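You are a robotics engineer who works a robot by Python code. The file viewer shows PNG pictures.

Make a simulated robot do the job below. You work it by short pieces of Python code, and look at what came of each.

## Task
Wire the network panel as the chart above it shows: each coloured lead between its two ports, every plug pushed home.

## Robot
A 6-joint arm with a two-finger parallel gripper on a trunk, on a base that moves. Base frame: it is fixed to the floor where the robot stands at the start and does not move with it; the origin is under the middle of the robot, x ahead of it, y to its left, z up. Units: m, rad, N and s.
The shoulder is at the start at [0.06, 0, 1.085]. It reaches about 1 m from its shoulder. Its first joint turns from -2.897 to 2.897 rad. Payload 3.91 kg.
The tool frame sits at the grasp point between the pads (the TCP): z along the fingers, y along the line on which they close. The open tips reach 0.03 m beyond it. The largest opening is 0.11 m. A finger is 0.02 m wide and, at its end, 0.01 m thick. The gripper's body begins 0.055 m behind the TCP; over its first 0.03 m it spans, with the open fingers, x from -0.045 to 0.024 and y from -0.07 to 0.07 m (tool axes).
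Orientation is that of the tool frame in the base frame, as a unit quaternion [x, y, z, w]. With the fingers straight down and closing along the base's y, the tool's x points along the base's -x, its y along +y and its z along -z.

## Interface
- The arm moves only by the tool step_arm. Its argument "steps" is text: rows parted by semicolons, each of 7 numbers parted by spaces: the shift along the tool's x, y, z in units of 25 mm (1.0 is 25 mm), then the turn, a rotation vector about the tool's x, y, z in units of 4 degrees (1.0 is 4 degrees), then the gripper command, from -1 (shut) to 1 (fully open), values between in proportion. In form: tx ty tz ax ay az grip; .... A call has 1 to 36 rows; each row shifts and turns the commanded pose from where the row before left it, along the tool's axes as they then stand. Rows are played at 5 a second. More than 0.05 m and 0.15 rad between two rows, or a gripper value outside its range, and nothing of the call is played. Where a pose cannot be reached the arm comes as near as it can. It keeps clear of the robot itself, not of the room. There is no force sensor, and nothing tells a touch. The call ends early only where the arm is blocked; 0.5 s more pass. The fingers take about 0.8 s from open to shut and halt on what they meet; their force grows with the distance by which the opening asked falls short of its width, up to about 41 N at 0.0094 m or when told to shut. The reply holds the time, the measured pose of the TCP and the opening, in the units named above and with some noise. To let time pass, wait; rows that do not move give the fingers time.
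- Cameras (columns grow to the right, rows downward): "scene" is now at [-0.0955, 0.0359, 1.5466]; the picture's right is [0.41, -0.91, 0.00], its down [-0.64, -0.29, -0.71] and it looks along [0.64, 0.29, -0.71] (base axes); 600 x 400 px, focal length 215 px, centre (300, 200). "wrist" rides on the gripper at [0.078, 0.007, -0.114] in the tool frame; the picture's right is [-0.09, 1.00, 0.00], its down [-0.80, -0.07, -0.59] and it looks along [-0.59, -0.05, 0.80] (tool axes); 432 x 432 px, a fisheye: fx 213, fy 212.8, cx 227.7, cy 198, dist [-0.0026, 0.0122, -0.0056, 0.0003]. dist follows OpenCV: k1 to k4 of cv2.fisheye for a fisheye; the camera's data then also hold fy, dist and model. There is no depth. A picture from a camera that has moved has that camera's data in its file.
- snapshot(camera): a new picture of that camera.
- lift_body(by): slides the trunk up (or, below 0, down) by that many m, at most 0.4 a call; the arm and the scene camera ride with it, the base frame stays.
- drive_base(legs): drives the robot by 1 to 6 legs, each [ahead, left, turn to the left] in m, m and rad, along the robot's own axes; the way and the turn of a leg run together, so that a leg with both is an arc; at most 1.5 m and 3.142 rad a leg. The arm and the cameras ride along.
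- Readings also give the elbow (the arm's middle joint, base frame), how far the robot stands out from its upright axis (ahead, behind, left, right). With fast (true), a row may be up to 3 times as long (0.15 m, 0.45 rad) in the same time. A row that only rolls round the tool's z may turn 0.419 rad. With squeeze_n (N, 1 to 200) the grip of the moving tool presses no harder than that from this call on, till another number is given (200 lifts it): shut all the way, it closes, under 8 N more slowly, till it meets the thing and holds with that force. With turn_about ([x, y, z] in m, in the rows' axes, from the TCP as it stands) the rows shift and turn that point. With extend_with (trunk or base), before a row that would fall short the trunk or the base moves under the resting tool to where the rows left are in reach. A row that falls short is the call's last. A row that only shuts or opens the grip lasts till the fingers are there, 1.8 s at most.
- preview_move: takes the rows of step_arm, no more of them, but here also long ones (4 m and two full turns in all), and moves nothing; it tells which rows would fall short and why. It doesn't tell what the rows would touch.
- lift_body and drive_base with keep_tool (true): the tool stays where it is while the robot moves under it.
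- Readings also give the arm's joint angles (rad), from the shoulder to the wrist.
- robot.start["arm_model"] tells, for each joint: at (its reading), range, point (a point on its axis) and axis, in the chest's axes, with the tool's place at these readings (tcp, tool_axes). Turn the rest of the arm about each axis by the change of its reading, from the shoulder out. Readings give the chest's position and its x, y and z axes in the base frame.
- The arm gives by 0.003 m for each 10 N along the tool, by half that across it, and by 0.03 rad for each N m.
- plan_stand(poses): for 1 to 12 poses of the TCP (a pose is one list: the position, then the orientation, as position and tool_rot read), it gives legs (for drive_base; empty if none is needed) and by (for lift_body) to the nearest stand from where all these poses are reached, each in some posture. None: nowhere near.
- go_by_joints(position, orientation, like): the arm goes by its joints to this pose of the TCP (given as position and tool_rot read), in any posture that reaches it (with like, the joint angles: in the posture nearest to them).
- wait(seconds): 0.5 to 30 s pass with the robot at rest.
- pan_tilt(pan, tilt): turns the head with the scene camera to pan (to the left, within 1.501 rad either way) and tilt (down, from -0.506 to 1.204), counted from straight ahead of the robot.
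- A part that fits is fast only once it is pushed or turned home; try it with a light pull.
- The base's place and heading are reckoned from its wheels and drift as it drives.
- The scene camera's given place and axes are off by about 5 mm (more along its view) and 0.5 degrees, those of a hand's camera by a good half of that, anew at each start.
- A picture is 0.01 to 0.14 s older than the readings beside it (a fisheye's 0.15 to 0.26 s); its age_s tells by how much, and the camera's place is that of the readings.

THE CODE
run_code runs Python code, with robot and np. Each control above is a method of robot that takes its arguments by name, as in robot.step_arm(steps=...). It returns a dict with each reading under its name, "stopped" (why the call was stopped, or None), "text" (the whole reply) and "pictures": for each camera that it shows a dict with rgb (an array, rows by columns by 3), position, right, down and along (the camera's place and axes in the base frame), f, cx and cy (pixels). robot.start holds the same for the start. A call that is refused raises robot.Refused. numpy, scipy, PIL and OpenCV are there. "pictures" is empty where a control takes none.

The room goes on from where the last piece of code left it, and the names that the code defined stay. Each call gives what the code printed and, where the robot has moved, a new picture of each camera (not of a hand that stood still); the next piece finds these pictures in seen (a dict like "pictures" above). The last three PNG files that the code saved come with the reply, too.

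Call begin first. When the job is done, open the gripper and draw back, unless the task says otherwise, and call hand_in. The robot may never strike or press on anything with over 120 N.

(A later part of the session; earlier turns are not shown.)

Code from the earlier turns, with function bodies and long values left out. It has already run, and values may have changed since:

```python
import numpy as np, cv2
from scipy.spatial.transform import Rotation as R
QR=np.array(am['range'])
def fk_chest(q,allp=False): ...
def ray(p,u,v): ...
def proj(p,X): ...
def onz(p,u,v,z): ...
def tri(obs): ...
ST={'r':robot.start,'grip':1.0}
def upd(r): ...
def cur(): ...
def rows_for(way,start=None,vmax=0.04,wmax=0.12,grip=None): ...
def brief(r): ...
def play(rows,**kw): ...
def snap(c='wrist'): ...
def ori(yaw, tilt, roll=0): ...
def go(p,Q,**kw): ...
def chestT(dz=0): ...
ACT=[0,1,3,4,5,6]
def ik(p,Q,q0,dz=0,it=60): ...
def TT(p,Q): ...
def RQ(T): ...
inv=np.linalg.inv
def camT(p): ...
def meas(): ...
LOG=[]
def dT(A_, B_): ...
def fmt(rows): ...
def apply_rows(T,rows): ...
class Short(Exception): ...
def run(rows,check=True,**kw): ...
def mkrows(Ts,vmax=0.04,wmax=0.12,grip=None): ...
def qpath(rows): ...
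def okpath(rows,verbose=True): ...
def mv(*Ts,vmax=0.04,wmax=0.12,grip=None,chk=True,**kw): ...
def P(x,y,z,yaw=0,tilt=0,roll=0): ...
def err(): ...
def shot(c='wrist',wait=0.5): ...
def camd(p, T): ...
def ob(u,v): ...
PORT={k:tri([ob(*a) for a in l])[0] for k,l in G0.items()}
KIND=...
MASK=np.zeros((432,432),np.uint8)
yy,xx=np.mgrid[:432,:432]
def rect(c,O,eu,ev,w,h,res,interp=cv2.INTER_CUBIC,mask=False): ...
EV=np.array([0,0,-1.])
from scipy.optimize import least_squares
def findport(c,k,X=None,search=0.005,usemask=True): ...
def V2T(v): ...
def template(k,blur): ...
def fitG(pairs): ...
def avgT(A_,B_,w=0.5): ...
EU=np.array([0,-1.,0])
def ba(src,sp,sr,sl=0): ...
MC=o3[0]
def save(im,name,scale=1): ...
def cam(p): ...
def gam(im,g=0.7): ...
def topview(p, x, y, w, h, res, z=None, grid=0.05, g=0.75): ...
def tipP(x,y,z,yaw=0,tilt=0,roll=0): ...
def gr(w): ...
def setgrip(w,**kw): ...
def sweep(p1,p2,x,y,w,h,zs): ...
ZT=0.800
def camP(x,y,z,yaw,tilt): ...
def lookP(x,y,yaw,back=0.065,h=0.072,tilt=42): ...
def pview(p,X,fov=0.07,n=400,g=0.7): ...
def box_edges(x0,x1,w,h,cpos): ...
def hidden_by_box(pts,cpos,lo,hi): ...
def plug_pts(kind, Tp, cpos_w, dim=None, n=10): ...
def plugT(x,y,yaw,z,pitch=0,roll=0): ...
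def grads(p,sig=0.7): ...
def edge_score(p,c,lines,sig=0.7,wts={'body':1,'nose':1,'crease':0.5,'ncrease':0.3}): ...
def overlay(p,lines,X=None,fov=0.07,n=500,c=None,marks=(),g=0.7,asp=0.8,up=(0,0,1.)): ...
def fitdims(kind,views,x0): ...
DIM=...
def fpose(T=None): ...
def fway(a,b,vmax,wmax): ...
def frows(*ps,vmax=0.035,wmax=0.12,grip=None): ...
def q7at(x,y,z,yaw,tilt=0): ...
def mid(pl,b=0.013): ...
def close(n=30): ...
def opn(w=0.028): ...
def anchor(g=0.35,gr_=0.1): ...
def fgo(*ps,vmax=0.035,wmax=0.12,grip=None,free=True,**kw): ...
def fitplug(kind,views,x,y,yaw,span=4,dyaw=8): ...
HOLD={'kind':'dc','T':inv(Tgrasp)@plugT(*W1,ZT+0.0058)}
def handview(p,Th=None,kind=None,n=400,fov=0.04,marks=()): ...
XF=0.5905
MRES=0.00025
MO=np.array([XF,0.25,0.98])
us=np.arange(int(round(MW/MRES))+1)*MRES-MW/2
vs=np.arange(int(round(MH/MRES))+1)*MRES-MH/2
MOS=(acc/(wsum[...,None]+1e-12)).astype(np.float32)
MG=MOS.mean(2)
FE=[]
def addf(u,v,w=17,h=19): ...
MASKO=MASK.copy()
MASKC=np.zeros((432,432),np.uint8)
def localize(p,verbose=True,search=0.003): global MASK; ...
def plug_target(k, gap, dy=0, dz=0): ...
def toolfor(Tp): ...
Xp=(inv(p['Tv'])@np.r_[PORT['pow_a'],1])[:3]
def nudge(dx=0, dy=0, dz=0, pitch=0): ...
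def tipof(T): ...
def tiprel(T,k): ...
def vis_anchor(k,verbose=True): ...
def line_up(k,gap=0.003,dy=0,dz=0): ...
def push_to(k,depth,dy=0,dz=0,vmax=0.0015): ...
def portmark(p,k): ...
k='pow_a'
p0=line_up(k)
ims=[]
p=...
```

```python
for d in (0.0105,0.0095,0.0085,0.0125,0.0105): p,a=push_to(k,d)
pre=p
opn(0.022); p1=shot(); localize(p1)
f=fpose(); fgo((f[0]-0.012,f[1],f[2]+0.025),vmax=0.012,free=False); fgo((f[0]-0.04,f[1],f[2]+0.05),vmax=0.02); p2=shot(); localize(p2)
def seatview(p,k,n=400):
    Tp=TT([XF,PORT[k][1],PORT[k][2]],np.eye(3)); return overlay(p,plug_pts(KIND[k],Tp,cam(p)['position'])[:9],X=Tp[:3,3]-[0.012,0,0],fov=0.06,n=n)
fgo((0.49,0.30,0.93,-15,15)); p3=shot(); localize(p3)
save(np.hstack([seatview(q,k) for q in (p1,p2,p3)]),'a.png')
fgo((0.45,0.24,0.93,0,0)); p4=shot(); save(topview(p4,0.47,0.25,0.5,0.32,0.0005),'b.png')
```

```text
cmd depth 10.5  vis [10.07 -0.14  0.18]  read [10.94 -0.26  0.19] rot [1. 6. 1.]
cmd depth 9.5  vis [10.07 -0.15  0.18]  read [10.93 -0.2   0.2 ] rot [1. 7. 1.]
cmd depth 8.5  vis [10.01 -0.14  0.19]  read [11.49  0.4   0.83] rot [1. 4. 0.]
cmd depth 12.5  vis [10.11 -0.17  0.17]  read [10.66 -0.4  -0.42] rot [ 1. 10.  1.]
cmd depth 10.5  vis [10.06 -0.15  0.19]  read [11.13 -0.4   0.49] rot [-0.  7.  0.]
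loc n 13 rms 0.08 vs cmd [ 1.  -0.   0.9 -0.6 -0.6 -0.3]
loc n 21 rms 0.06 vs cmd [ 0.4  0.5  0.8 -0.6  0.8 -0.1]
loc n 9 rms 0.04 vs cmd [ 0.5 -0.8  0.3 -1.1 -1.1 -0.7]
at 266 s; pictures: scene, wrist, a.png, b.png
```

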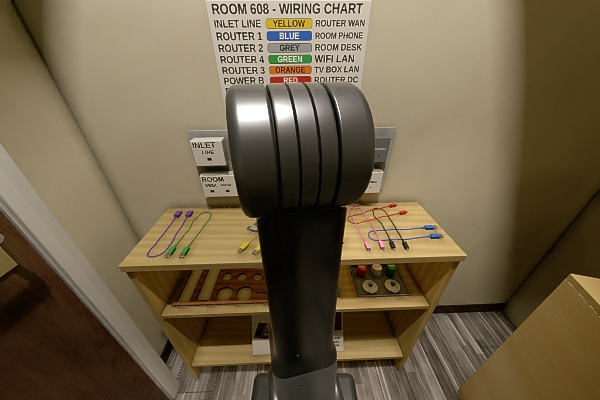

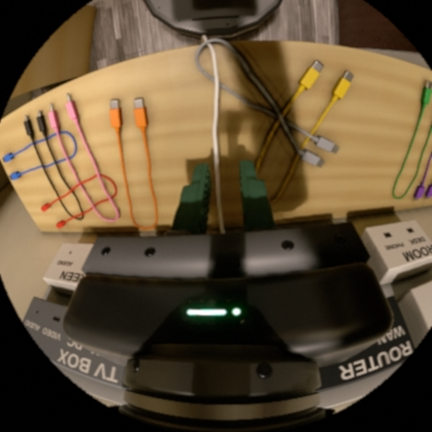

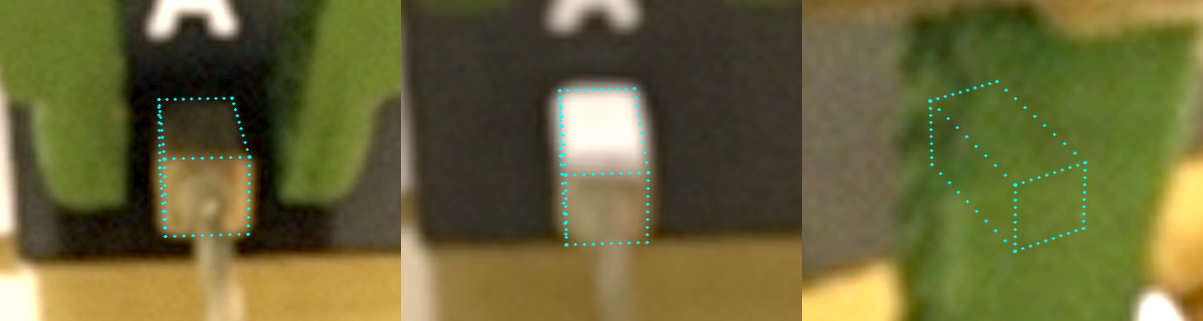

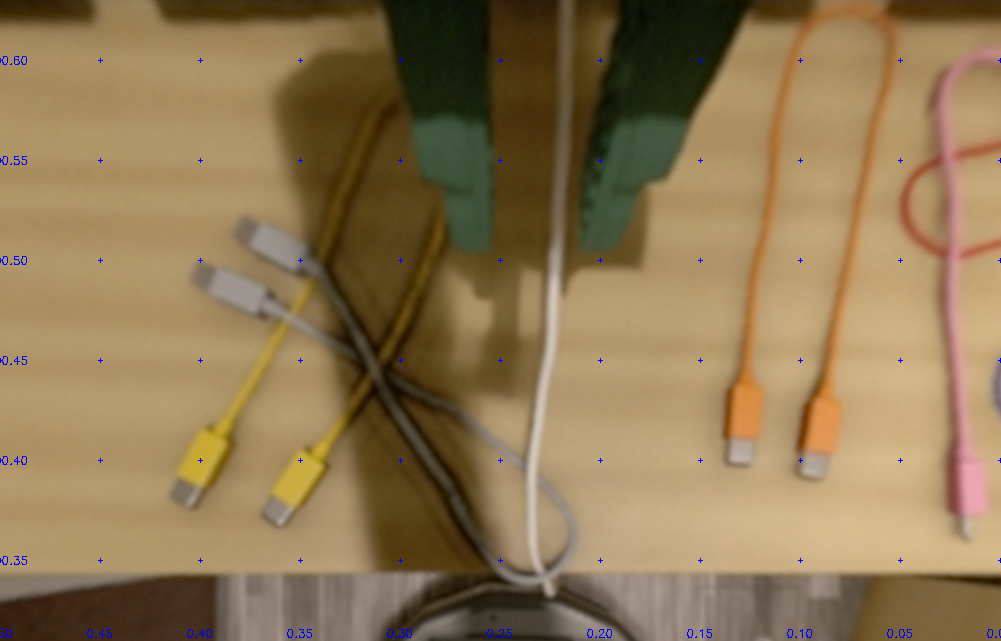

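```python
fgo((0.36,0.20,0.90,0,25)); fgo((0.30,0.16,0.80,20,25)); p=shot(); print(ST['r']['joint angles'])
save(np.hstack([pview(p,(0.345,0.23,0.73),fov=0.3,n=700)]),'a.png')
```

```text
!! clock: 267.3
position: [0.3059, 0.2693, 0.9302]
tool_rot: [-0.102, 0.974, 0.021, 0.203]
opening: 0.0217
joint angles: [-0.208, -0.204, 0.0, 1.85, -0.075, 1.093, 0.188]
elbow: [-0.1291, 0.1823, 1.1936]
out of reach, approached as far as the arm can: row 4 (row 4: the arm would meet the robot's body; short by 0.007 m and 0.035 rad)
joints allow a turn about the tool's z of: [2.793, -3.142]
trunk travel left (down, up): [-0.195, 0.345]
robot x, y, heading: [-0.0655, 0.2224, 0.167]
stands out: [0.391, 0.28, 0.28, 0.28]
chest position: [-0.0612, 0.2216, 0.7798]
chest axes: [[0.9858, 0.1678, 0.0003], [-0.1678, 0.9858, 0.0], [-0.0003, -0.0001, 1.0]]
head pan, tilt: [0.0, 0.548]
Traceback (most recent call last):
  File "code42", line 2, in <module>
    fgo((0.36,0.20,0.90,0,25)); fgo((0.30,0.16,0.80,20,25)); p=shot(); print(ST['r']['joint angles'])
    ~~~^^^^^^^^^^^^^^^^^^^^^^^
  File "code34", line 9, in fgo
    r=run(rows,**kw)
  File "code13", line 28, in run
    print('!!',r['text']); ST['lastcmd']=ST['cmd']; ST['cmd']=meas(); raise Short()
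                                                                      ^^^^^^^^^^^^^
Short
at 267 s; pictures: scene, wrist
```

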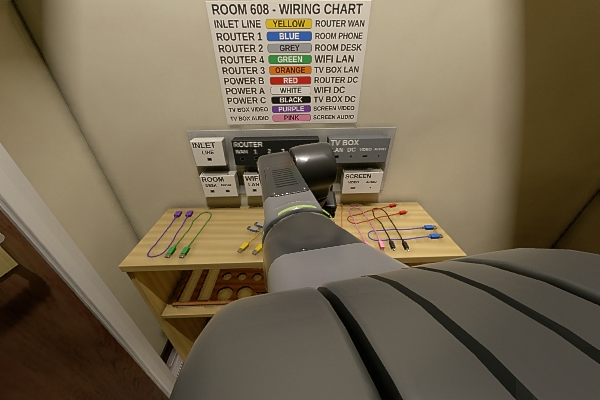

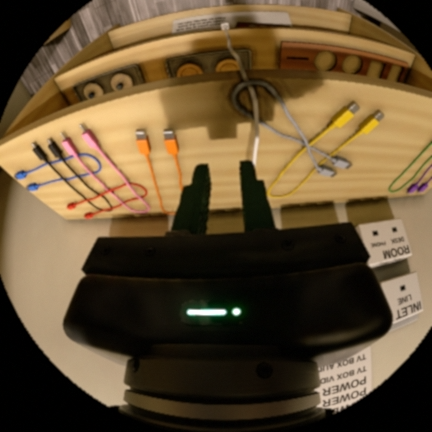

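```python
def okpath(rows,verbose=True):
    qs=qpath(rows); ok=True; q0=np.array(ST['r']['joint angles'])
    for j in ACT:
        if qs[:,j].min()<min(q0[j]-0.01,QR[j,0]+0.03) or qs[:,j].max()>max(q0[j]+0.01,QR[j,1]-0.03): ok=False
    if qs[:,7].max()>1e-3 or qs[:,5].min()<0.15 or qs[:,1].min()<min(-0.16,q0[1]-0.005): ok=False
    if not ok and verbose: print('path problem',qs.min(0).round(2),qs.max(0).round(2))
    return ok
pA=shot()
fgo((0.39,0.17,0.90,0,10)); fgo((0.39,0.17,0.87,20,5));pB=shot()
fgo((0.385,0.234,0.86,0,0)); pC=shot()
print([dT(a,b).round(1) for a,b,_ in LOG[-3:]])
save(np.hstack([pview(pA,(0.345,0.23,0.76),fov=0.22,n=600),pview(pB,(0.345,0.23,0.78),fov=0.2,n=600)]),'a.png'); save(topview(pC,0.41,0.28,0.3,0.24,0.0003),'b.png')
```

```text
[array([ 1.4,  0.2, -0.3,  1.3,  1.3, -4.1]), array([ 0.5,  0.5, -0.1, -1.3,  4. , -9. ]), array([-0.9,  0.5, -0.2, -5.4,  2.6,  1. ])]
at 273 s; pictures: scene, wrist, a.png, b.png
```

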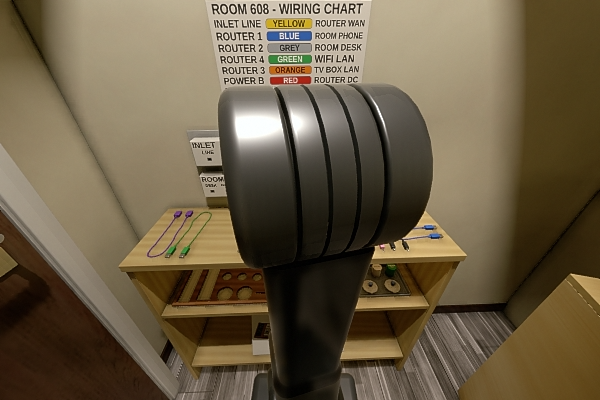

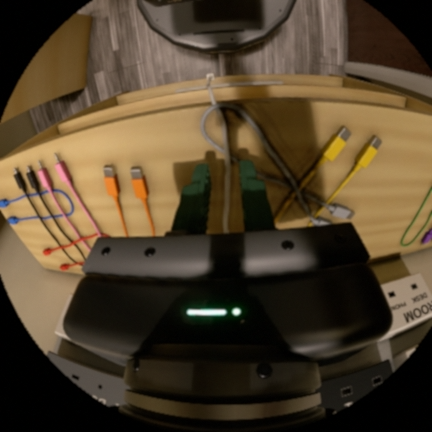

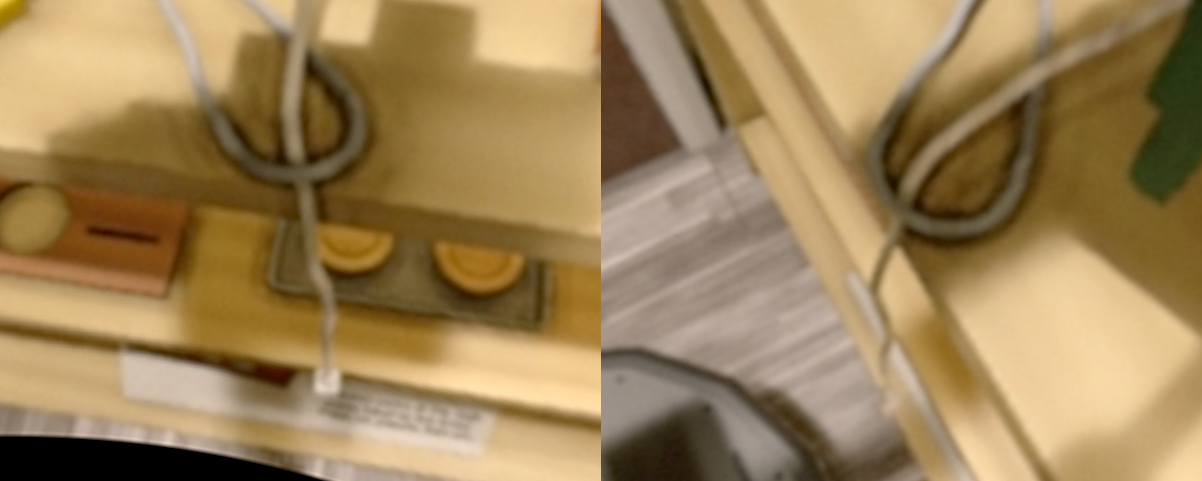

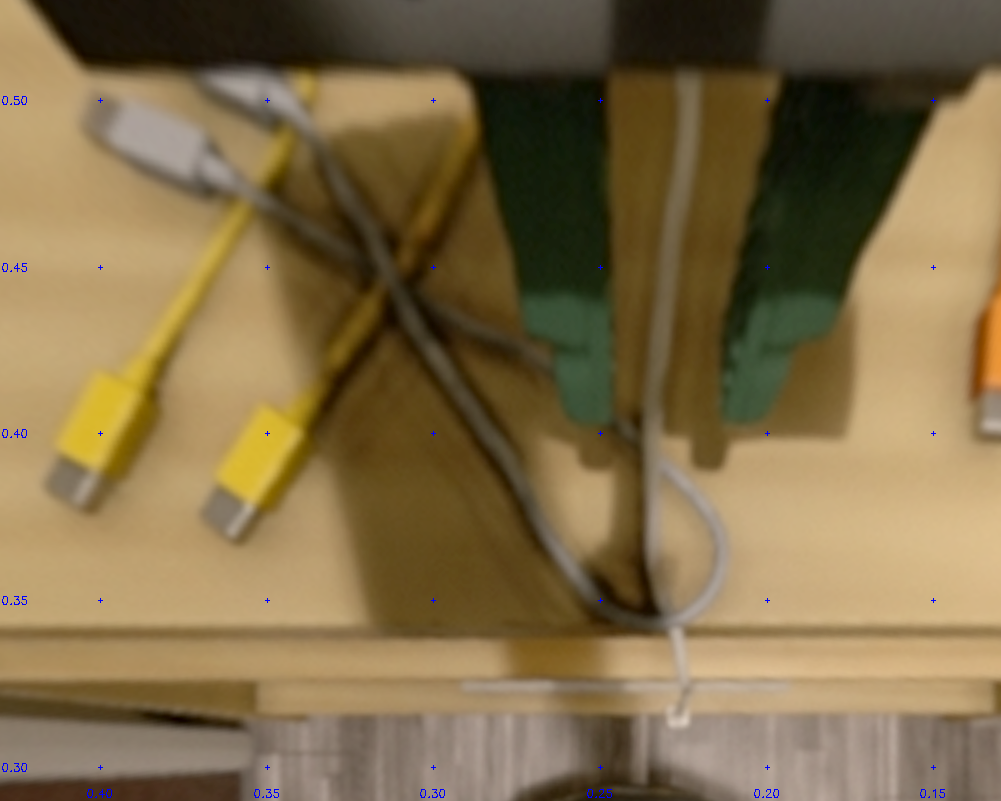

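```python
def pv_ray(p,X,fov,n,u,v):
    c=cam(p); d=np.asarray(X)-c['position']; d/=np.linalg.norm(d); eu=np.cross(d,[0,0,1.]); eu/=np.linalg.norm(eu); ev=np.cross(d,eu)
    Y=np.asarray(X)+eu*(u-n/2)*fov/n+ev*(v-n*0.4)*fov/n; r=Y-c['position']; return c['position'],r/np.linalg.norm(r)
for uv in [(1170,10),(1100,47),(1020,88),(940,135),(905,190),(893,240),(878,300),(888,400)]:
    o,r=pv_ray(pB,(0.345,0.23,0.78),0.2,600,uv[0]-601,uv[1]); print(uv,o+r*(0.234-o[1])/r[1])
```

```text
(1170, 10) [0.4347 0.234  0.8379]
(1100, 47) [0.4111 0.234  0.8361]
(1020, 88) [0.3847 0.234  0.8348]
(940, 135) [0.3595 0.234  0.8302]
(905, 190) [0.3486 0.234  0.8068]
(893, 240) [0.3441 0.234  0.7726]
(878, 300) [0.3364 0.234  0.7169]
(888, 400) [0.3368 0.234  0.4869]
at 273 s; pictures: none, as the robot has not moved
```

```python
fgo((0.374,0.234,0.85,0,0)); fgo((0.374,0.234,0.819),vmax=0.012); p0=shot()
close(10)
fgo((0.380,0.234,0.89),vmax=0.01,free=False); p1=shot()
fgo((0.395,0.234,0.945),vmax=0.01,free=False); p2=shot(); print(err())
save(np.hstack([gam(q['rgb'][0:240,100:340]) for q in (p0,p1,p2)]),'a.png',2)
```

```text
opening 0.0038
[ 0.8 -0.6  0.9 -2.7  0.5 -5.6]
at 282 s; pictures: scene, wrist, a.png
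```

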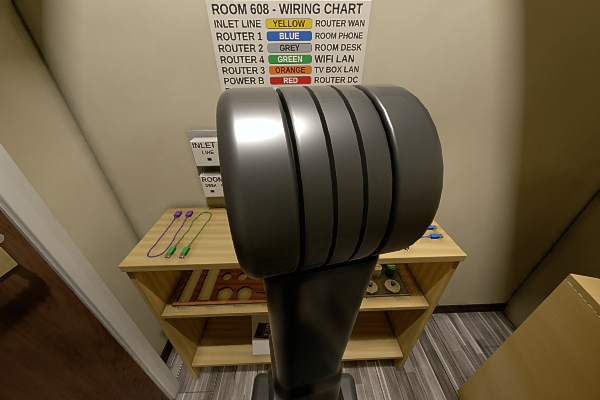

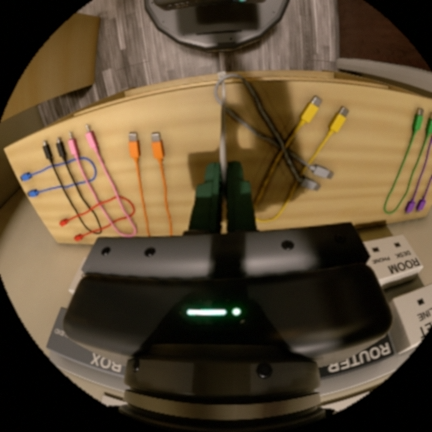

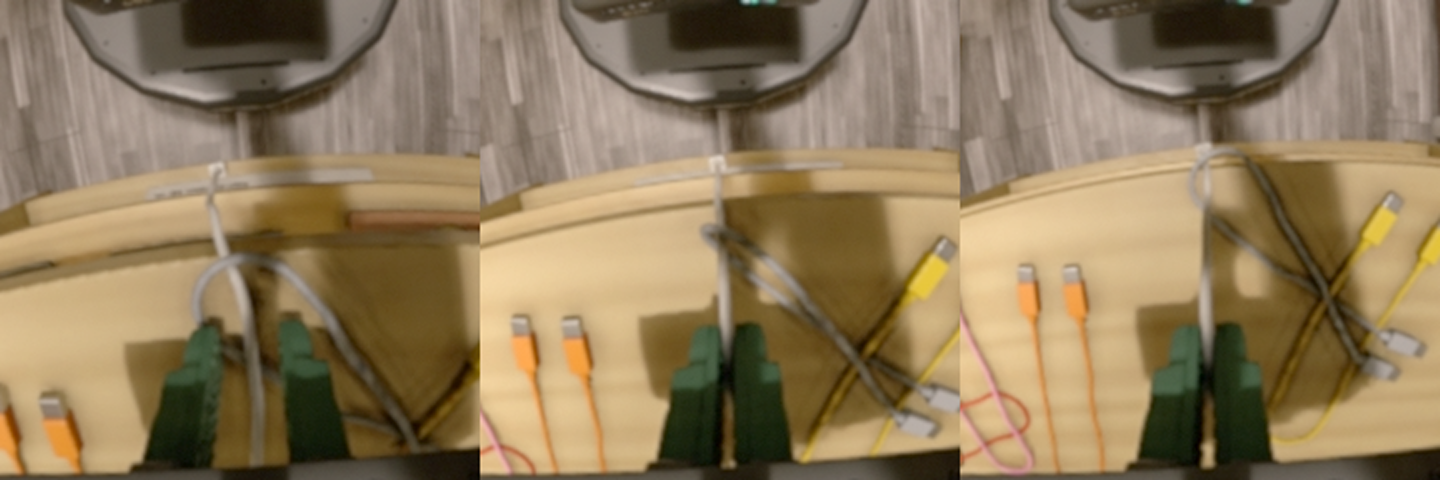

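```python
fgo((0.415,0.234,0.985,0,5),vmax=0.006,free=False); p1=shot(); print(err())
fgo((0.44,0.234,1.01,0,10),vmax=0.006,free=False); p2=shot(); print(err())
fgo((0.465,0.234,1.03,0,12),vmax=0.006,free=False); p3=shot(); print(err())
save(np.hstack([gam(q['rgb'][0:170,150:310]) for q in (p1,p2,p3)]),'a.png',3)
```

```text
[ 0.7  0.8  0.3 -4.7  5.4 -7. ]
[ 0.3  0.1  0.6  1.   9.6 -4.4]
[ 0.7 -1.  -1.3 -2.2 10.5 -6.4]
at 290 s; pictures: scene, wrist, a.png
```

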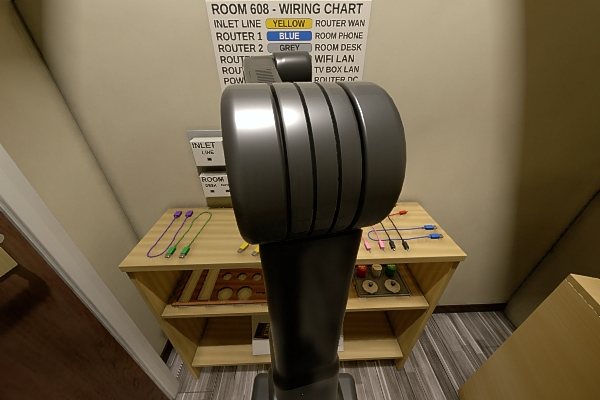

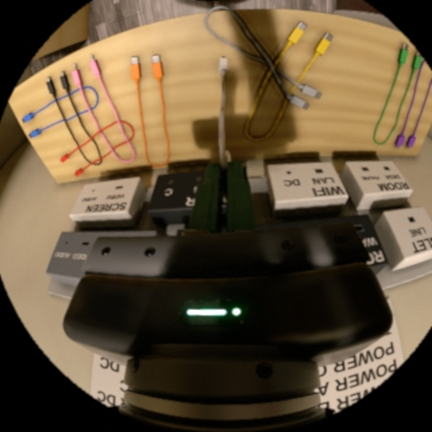

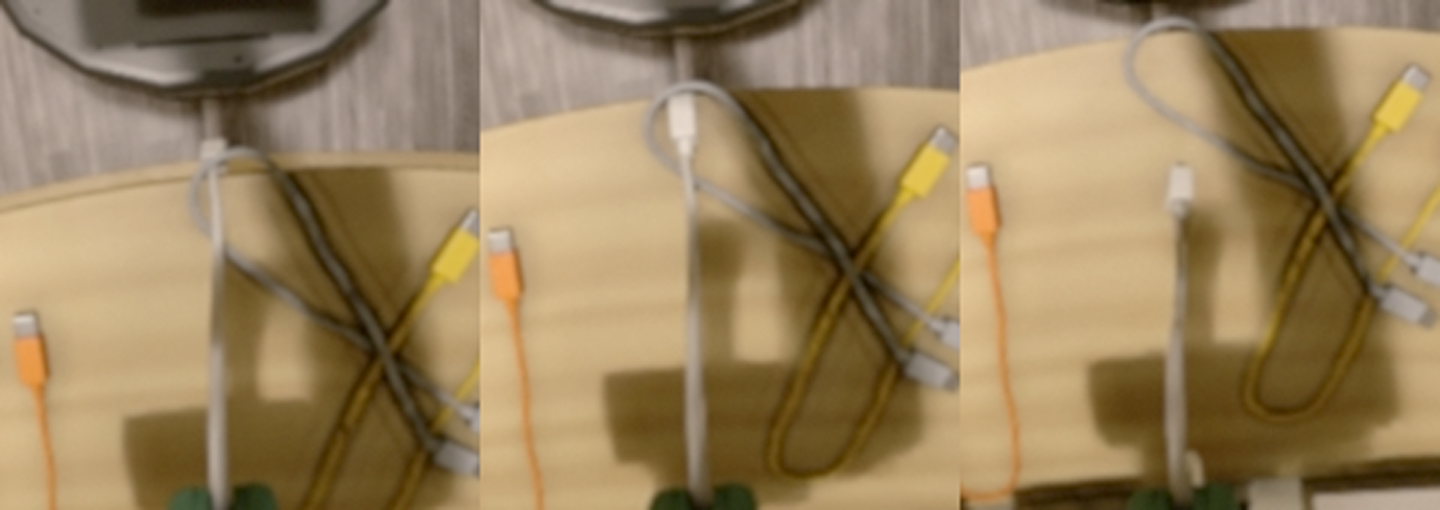

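```python
fgo((0.50,0.21,1.045,0,12),vmax=0.006,free=False); fgo((0.535,0.17,1.04,0,14),vmax=0.006,free=False); p1=shot(wait=1.5); print(err())
fgo((0.52,0.17,1.015,0,10),vmax=0.005,free=False); p2=shot()
save(np.hstack([topview(q,0.48,0.2,0.25,0.3,0.0005) for q in (p1,p2)]),'a.png')
```

```text
[ 1.4 -0.2 -0.8 -0.3  6.8 -3.8]
at 300 s; pictures: scene, wrist, a.png
```

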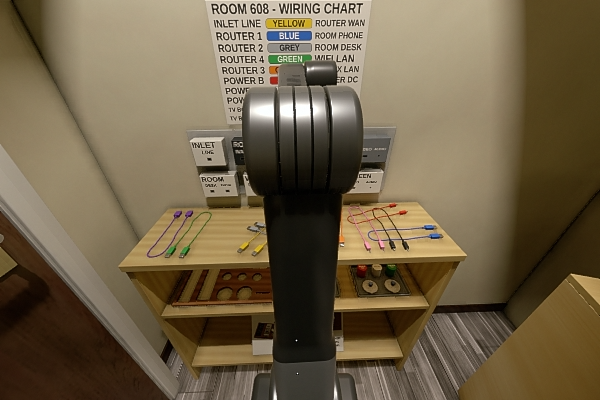

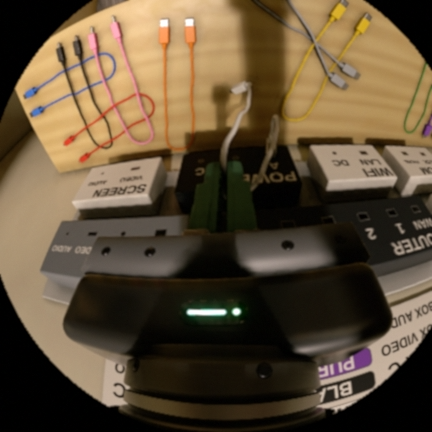

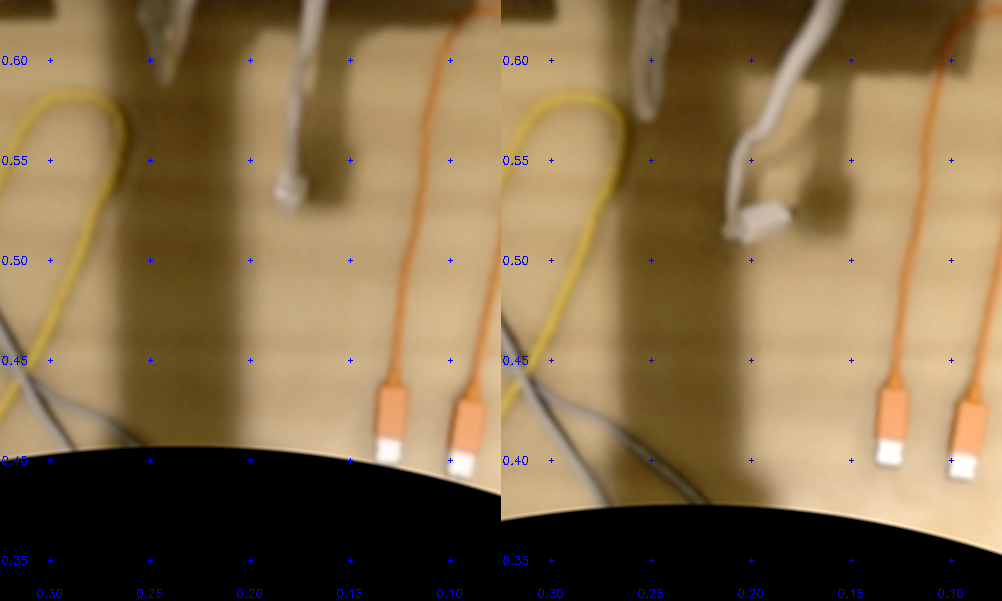

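```python
fgo((0.47,0.18,0.985,0,5),vmax=0.006,free=False); p1=shot()
fgo((0.42,0.19,0.93,0,0),vmax=0.006,free=False); p2=shot()
fgo((0.385,0.20,0.87,0,0),(0.378,0.205,0.83,0,0),vmax=0.006,free=False); p3=shot()
save(np.hstack([topview(q,0.48,0.2,0.25,0.3,0.0005) for q in (p1,p2,p3)]),'a.png')
```

```text
at 311 s; pictures: scene, wrist, a.png
```

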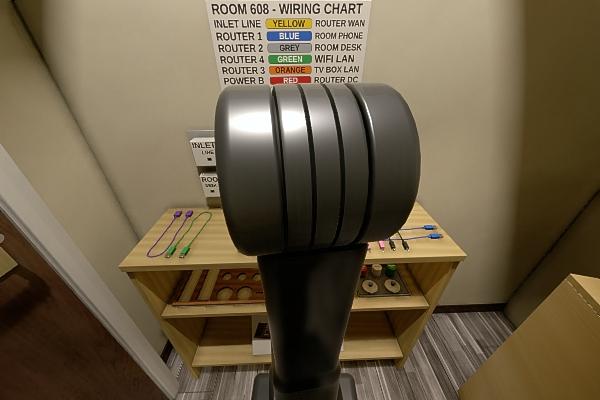

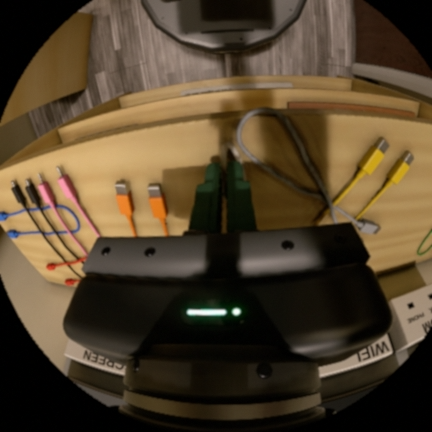

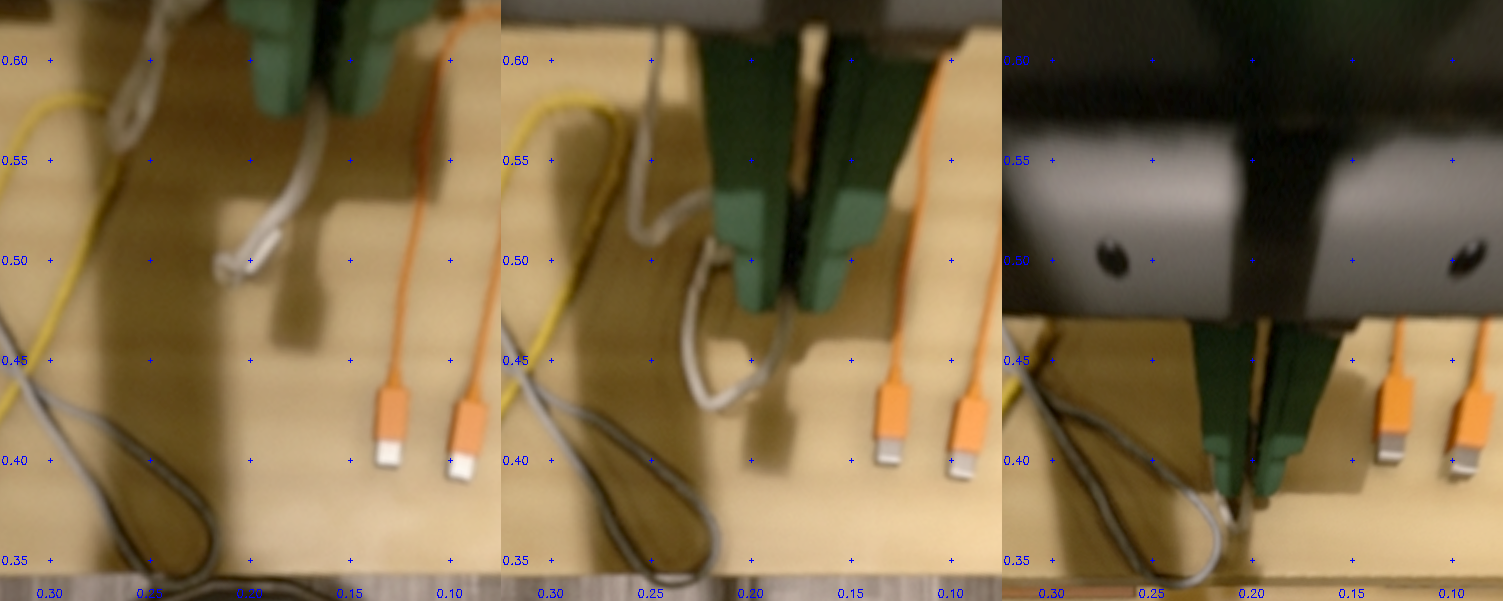

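```python
opn(0.03); upd(robot.wait(seconds=0.5))
fgo((0.378,0.205,0.89),vmax=0.015); fgo((0.47,0.19,0.94,0,0)); p=shot()
fgo((0.47,0.13,0.92,0,10)); p2=shot()
save(np.hstack([topview(q,0.49,0.2,0.25,0.32,0.0004) for q in (p,p2)]),'a.png')
```

```text
at 317 s; pictures: scene, wrist, a.png
```

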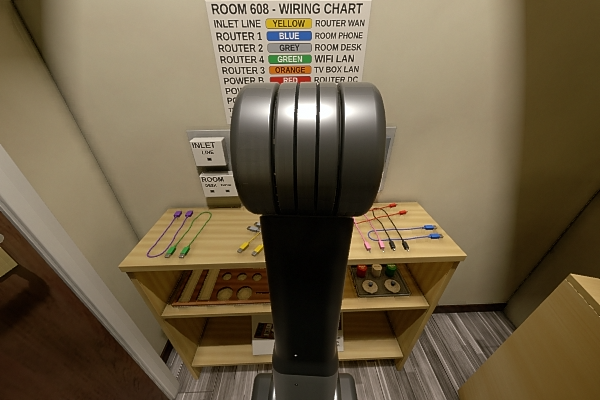

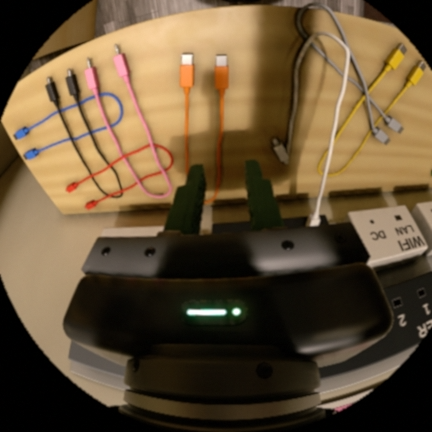

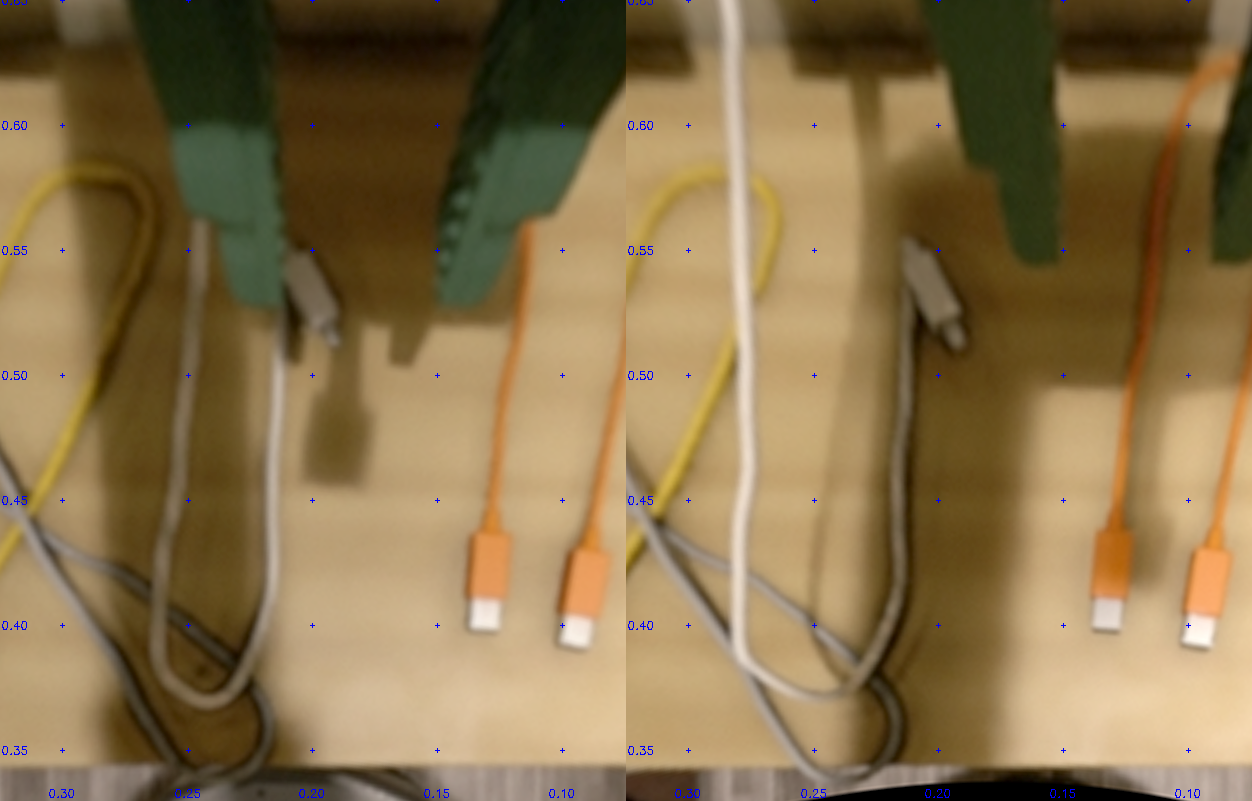

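```python
print([dT(a,b).round(1) for a,b,_ in LOG[-3:]])
def reanchor(n=6):
    pairs=[(a,b) for a,b,_ in LOG[-n:]]
    e=np.mean([dT(a,b) for a,b in pairs],0); ST['cmd'][:3,:3]=R.from_rotvec(0.7*e[3:]*1e-3).as_matrix()@ST['cmd'][:3,:3]; print('rot fix',e[3:].round(1))
reanchor(3)
fgo((0.47,0.19,0.88,0,15),grip=0.014); fgo((0.485,0.205,0.85),vmax=0.015); fgo((0.487,0.213,0.825),vmax=0.01); p0=shot()
fgo((0.487,0.213,ZT+0.0036),vmax=0.008); p1=shot()
save(np.hstack([gam(q['rgb'][60:240,140:320]) for q in (p0,p1)]),'a.png',3)
```

```text
[array([ 1. , -0.7, -0.2,  3.3, -0.2, -3. ]), array([ 0.8, -0.3, -1.1,  1.2,  2. , -3. ]), array([-0.2, -0.8, -0.7,  1.7,  5.3, -0.1])]
rot fix [ 2.1  2.4 -2. ]
at 322 s; pictures: scene, wrist, a.png
```

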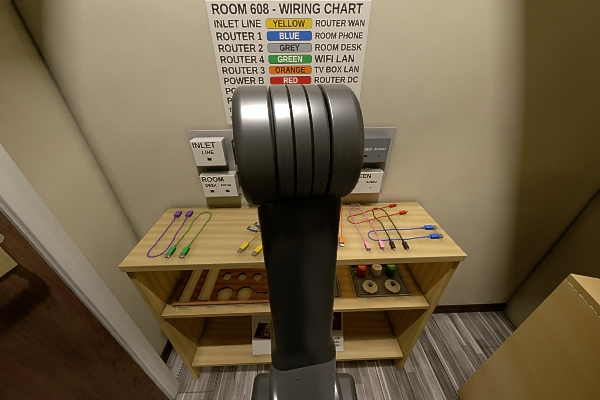

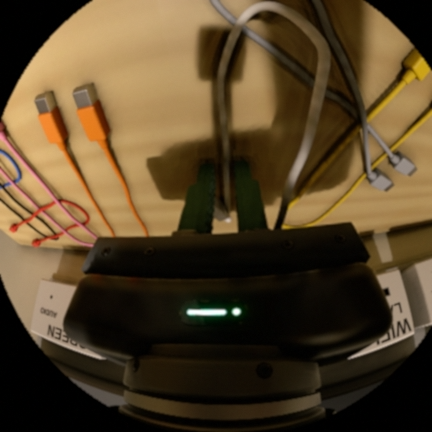

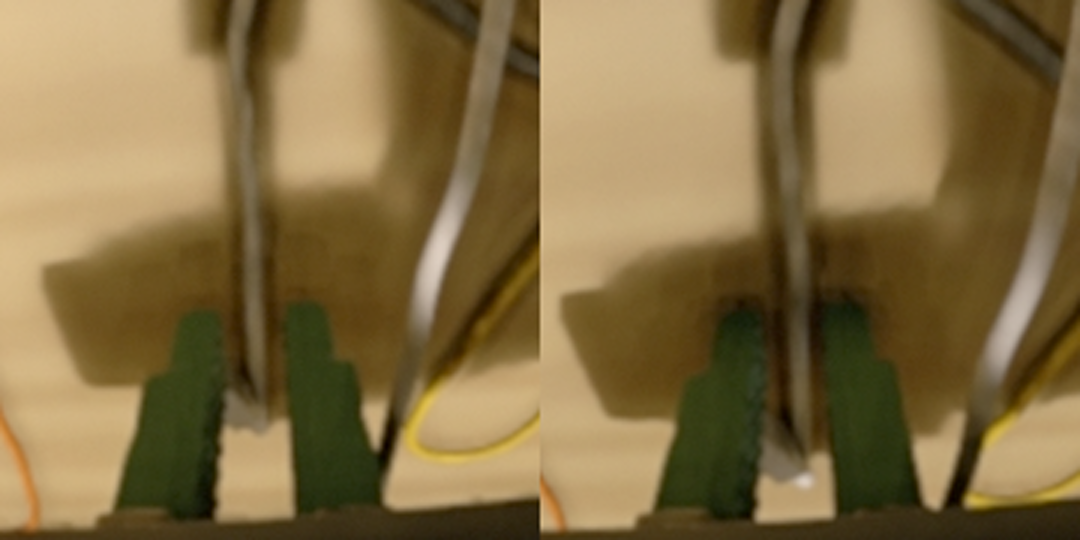

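```python
close(10)
fgo((0.487,0.21,0.86),(0.49,0.17,0.905),(0.505,0.15,0.905),vmax=0.008,free=False); p0=shot(wait=1.5)
fgo((0.50,0.15,0.875),vmax=0.005,free=False); p1=shot()
fgo((0.48,0.15,0.845),vmax=0.005,free=False); p2=shot()
save(np.hstack([gam(q['rgb'][60:240,140:320]) for q in (p0,p1,p2)]),'a.png',3)
```

```text
opening 0.0028
at 334 s; pictures: scene, wrist, a.png
```

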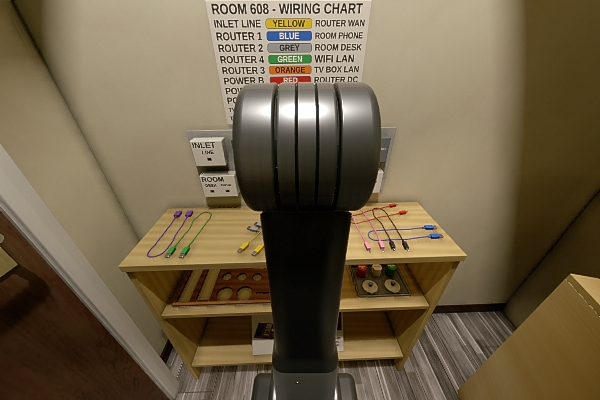

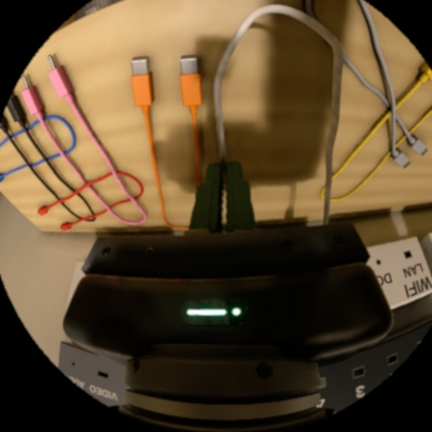

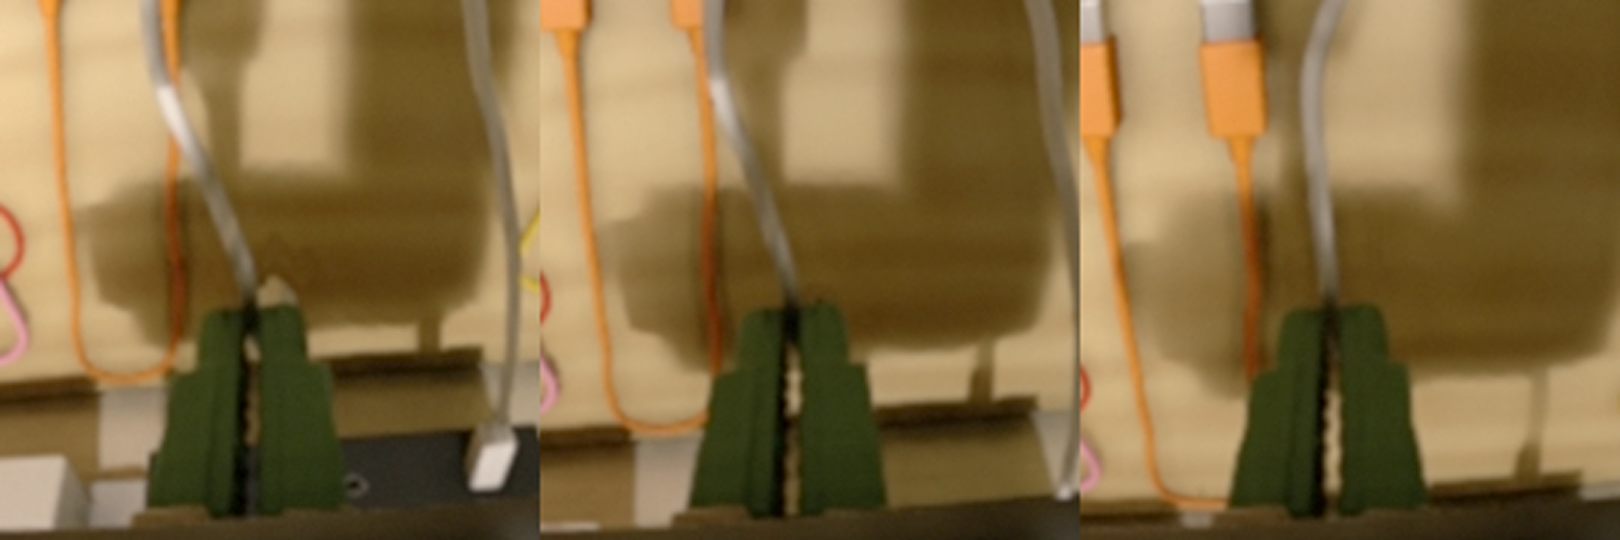

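```python
fgo((0.455,0.152,0.825),(0.445,0.155,0.806),vmax=0.005,free=False); opn(0.018); upd(robot.wait(seconds=0.5))
fgo((0.445,0.155,0.87),vmax=0.012); fgo((0.48,0.12,0.90,0,12),grip=0.06); p2=shot()
save(topview(p2,0.49,0.2,0.25,0.32,0.0004),'a.png')
```

```text
at 342 s; pictures: scene, wrist, a.png
```

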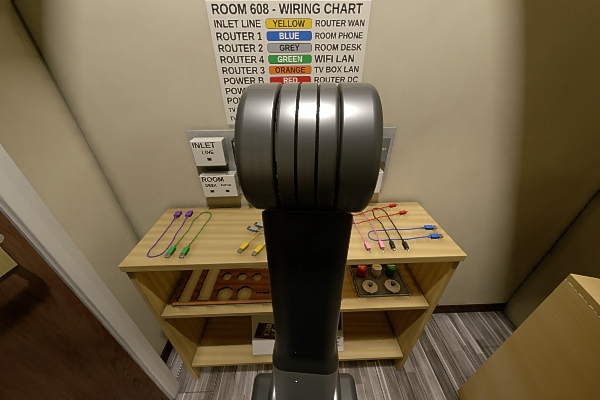

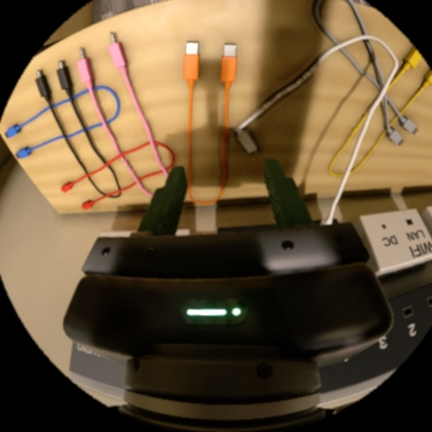

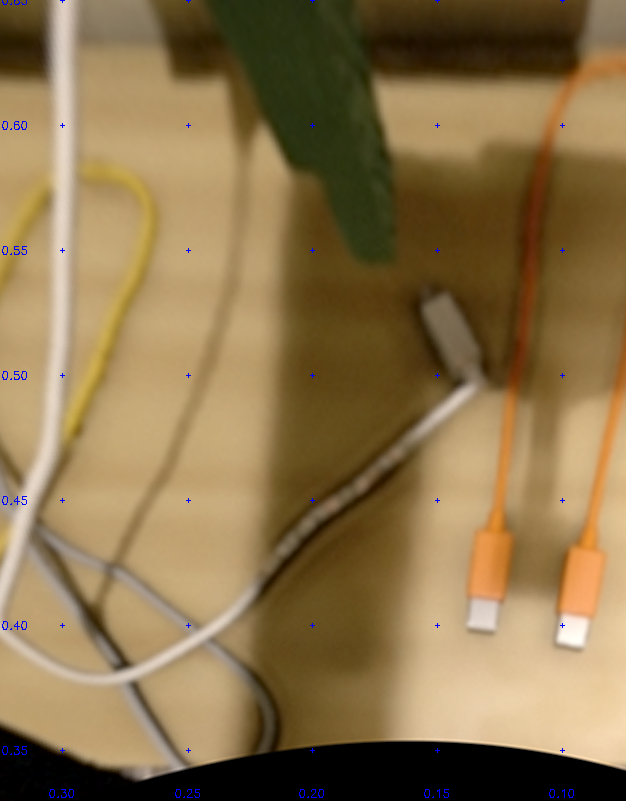

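```python
def boxpts(x,y,z,step=0.01):
    g=[np.linspace(a,b,max(2,int(round((b-a)/step))+1)) for a,b in(x,y,z)]
    X=np.stack(np.meshgrid(*g,indexing='ij'),-1).reshape(-1,3)
    s=np.zeros(len(X),bool)
    for i,(a,b) in enumerate((x,y,z)): s|=np.isclose(X[:,i],a)|np.isclose(X[:,i],b)
    return X[s]
an=np.linspace(0,2*np.pi,16,endpoint=False)
HAND=np.vstack([boxpts((-0.045,0.024),(-0.07,0.07),(-0.085,-0.055)),boxpts((-0.047,0.03),(-0.072,0.072),(-0.125,-0.085)),boxpts((0.03,0.096),(-0.02,0.035),(-0.14,-0.099))]+[np.c_[0.046*np.cos(an),0.046*np.sin(an),np.full(16,z)] for z in np.arange(-0.25,-0.12,0.02)])
DONE={'pow_a':'white'}
def sdbox(X,lo,hi):
    q=np.maximum(np.array(lo)-X,X-np.array(hi)); return np.linalg.norm(np.maximum(q,0),axis=1)+np.minimum(q.max(1),0)
def clear(T):
    X=HAND@T[:3,:3].T+T[:3,3]
    d={'boxes':sdbox(X,(XF,-0.076,0.876),(0.7,0.564,1.079)).min(),'wall':(0.64-X[:,0]).min(),'shelf':sdbox(X,(0.343,-0.26,0),(0.7,0.74,ZT)).min()}
    for k in DONE: d[k]=sdbox(X,PORT[k]+[-0.038,-0.008,-0.006],PORT[k]+[0,0.008,0.006]).min()
    w=(ST['grip']+1)/2*0.055+0.018
    Fg=np.array([[a,b,c] for a in(-0.01,0.01) for b in(-w,w) for c in (0.03,0,-0.03)])@T[:3,:3].T+T[:3,3]
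    d['fingers']=min(sdbox(Fg,(XF,-0.076,0.876),(0.7,0.564,1.079)).min(),(0.64-Fg[:,0]).min(),sdbox(Fg,(0.343,-0.26,0),(0.7,0.74,ZT)).min())+0.004
    k=min(d,key=d.get); return d[k],k
_okq=okpath
def okpath(rows,verbose=True):
    T=ST['cmd']; c0=clear(T)[0]; worst=(1,'')
    for r in rows:
        T=apply_rows(T,[r]); worst=min(worst,clear(T))
    if worst[0]<min(0.003,c0-0.0005):
        if verbose: print('clearance',worst)
        return False
    return _okq(rows,verbose)
def survey(kind,x,y,yaw,tilt=5,h=0.04,back=0.0,span=4,dyaw=10,w=0.04,safe=0.87,tyaw=None):
    tyaw=yaw if tyaw is None else tyaw
    mx,my=mid((x,y,yaw)); a=np.radians(tyaw); mx-=back*np.cos(a); my-=back*np.sin(a); f=fpose()
    way=[]
    if f[2]<safe-0.002 and np.hypot(f[0]-mx,f[1]-my)>0.02: way.append((f[0],f[1],safe))
    if np.hypot(f[0]-mx,f[1]-my)>0.02 or abs(f[3]-tyaw)>20: way.append((mx,my,max(safe,ZT+h),tyaw,tilt,0))
    way.append((mx,my,ZT+h,tyaw,tilt,0))
    fgo(*way,grip=w,wmax=0.14); p=shot(); pl,im=fitplug(kind,[p],x,y,yaw,span,dyaw); return pl,im,p
W2,im,p=survey('dc',0.531,0.151,28,tilt=15,back=0.015)
W2b,im2=fitplug('dc',[p2,p],*W2)
save(np.hstack([im,im2]),'a.png')
```

```text
plug [ 0.5254  0.152  30.2056] score 0.399
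plug [ 0.5247  0.1514 29.4867] score 0.418
at 344 s; pictures: scene, wrist, a.png
```

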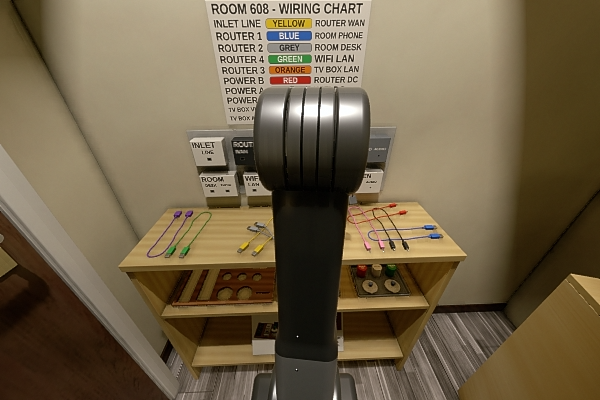

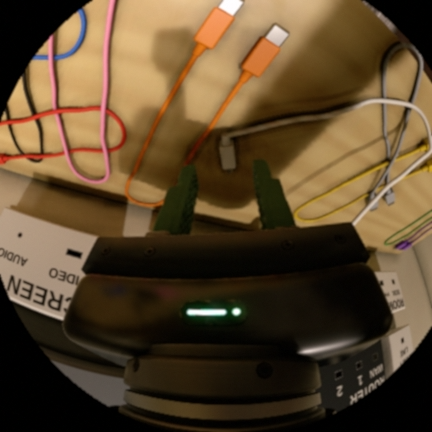

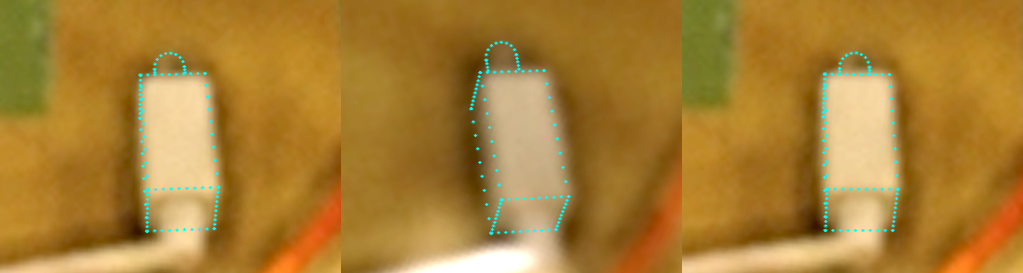

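```python
def grasp(kind,pl,tilt=40,b=0.013,extra=0.010,hov=0.03,tyaw=None,lift=0.02,zc=0.001):
    x,y=mid(pl,b); yw=pl[2] if tyaw is None else tyaw; w=DIM[kind][1]*1e-3+extra
    zf=ZT+0.01*np.sin(np.radians(abs(tilt)))+zc
    fgo((x,y,zf+hov,yw,tilt,0),grip=w); fgo((x,y,zf+0.013),vmax=0.012)
    fgo((x,y,zf),vmax=0.007,free=False); e=err(); p0=shot()
    H=inv(p0['Ta'])@plugT(pl[0],pl[1],yw,ZT+DIM[kind][2]/2e3)
    # the pads centre and square the plug
    t=np.radians(tilt); H[:3,:3]=np.array([[-np.cos(t),0,-np.sin(t)],[0,1,0],[np.sin(t),0,-np.cos(t)]]); H[1,3]=0.0002
    HOLD.update(kind=kind,T=H,tilt=tilt); nudge(dz=1.1)
    o=close(200); p1=shot(wait=0)
    fgo((x,y,zf+lift),vmax=0.008,free=False); p2=shot()
    print('err at grasp',e)
    return [p0,p1,p2]
W2=(W2+W2b)/2
ps=grasp('dc',W2); save(np.hstack([handview(q) for q in ps]),'a.png')
```

```text
Traceback (most recent call last):
  File "code54", line 16, in <module>
    ps=grasp('dc',W2); save(np.hstack([handview(q) for q in ps]),'a.png')
  File "code54", line 7, in grasp
    H=inv(p0['Ta'])@plugT(pl[0],pl[1],yw,ZT+DIM[kind][2]/2e3)
          ~~^^^^^^
KeyError: 'Ta'
at 348 s; pictures: scene, wrist
```

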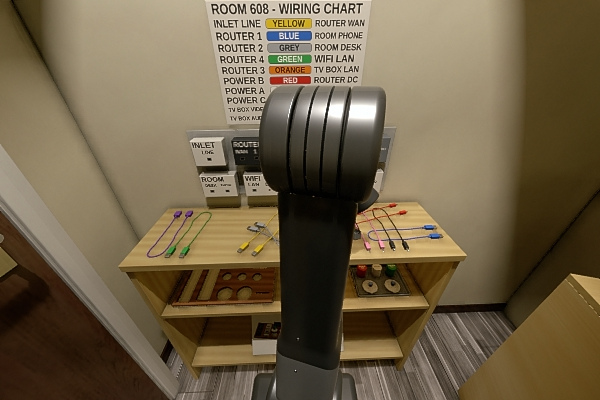

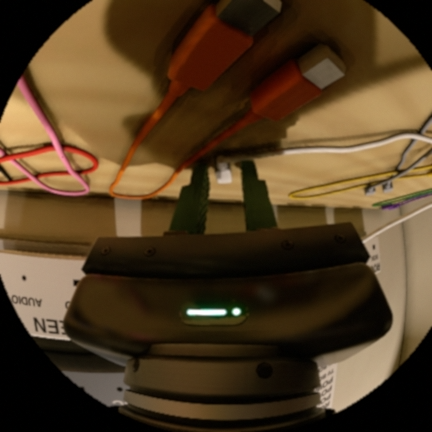

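```python
_shot0=shot
def shot(c='wrist',wait=0.5):
    p=_shot0(c,wait)
    if c=='wrist': cam(p)
    return p
ps=grasp('dc',W2,hov=0.013); save(np.hstack([handview(q) for q in ps]),'a.png')
```

```text
opening 0.0108
err at grasp [-0.  -0.4 -0.9  2.7  2.   1.5]
at 354 s; pictures: scene, wrist, a.png
```

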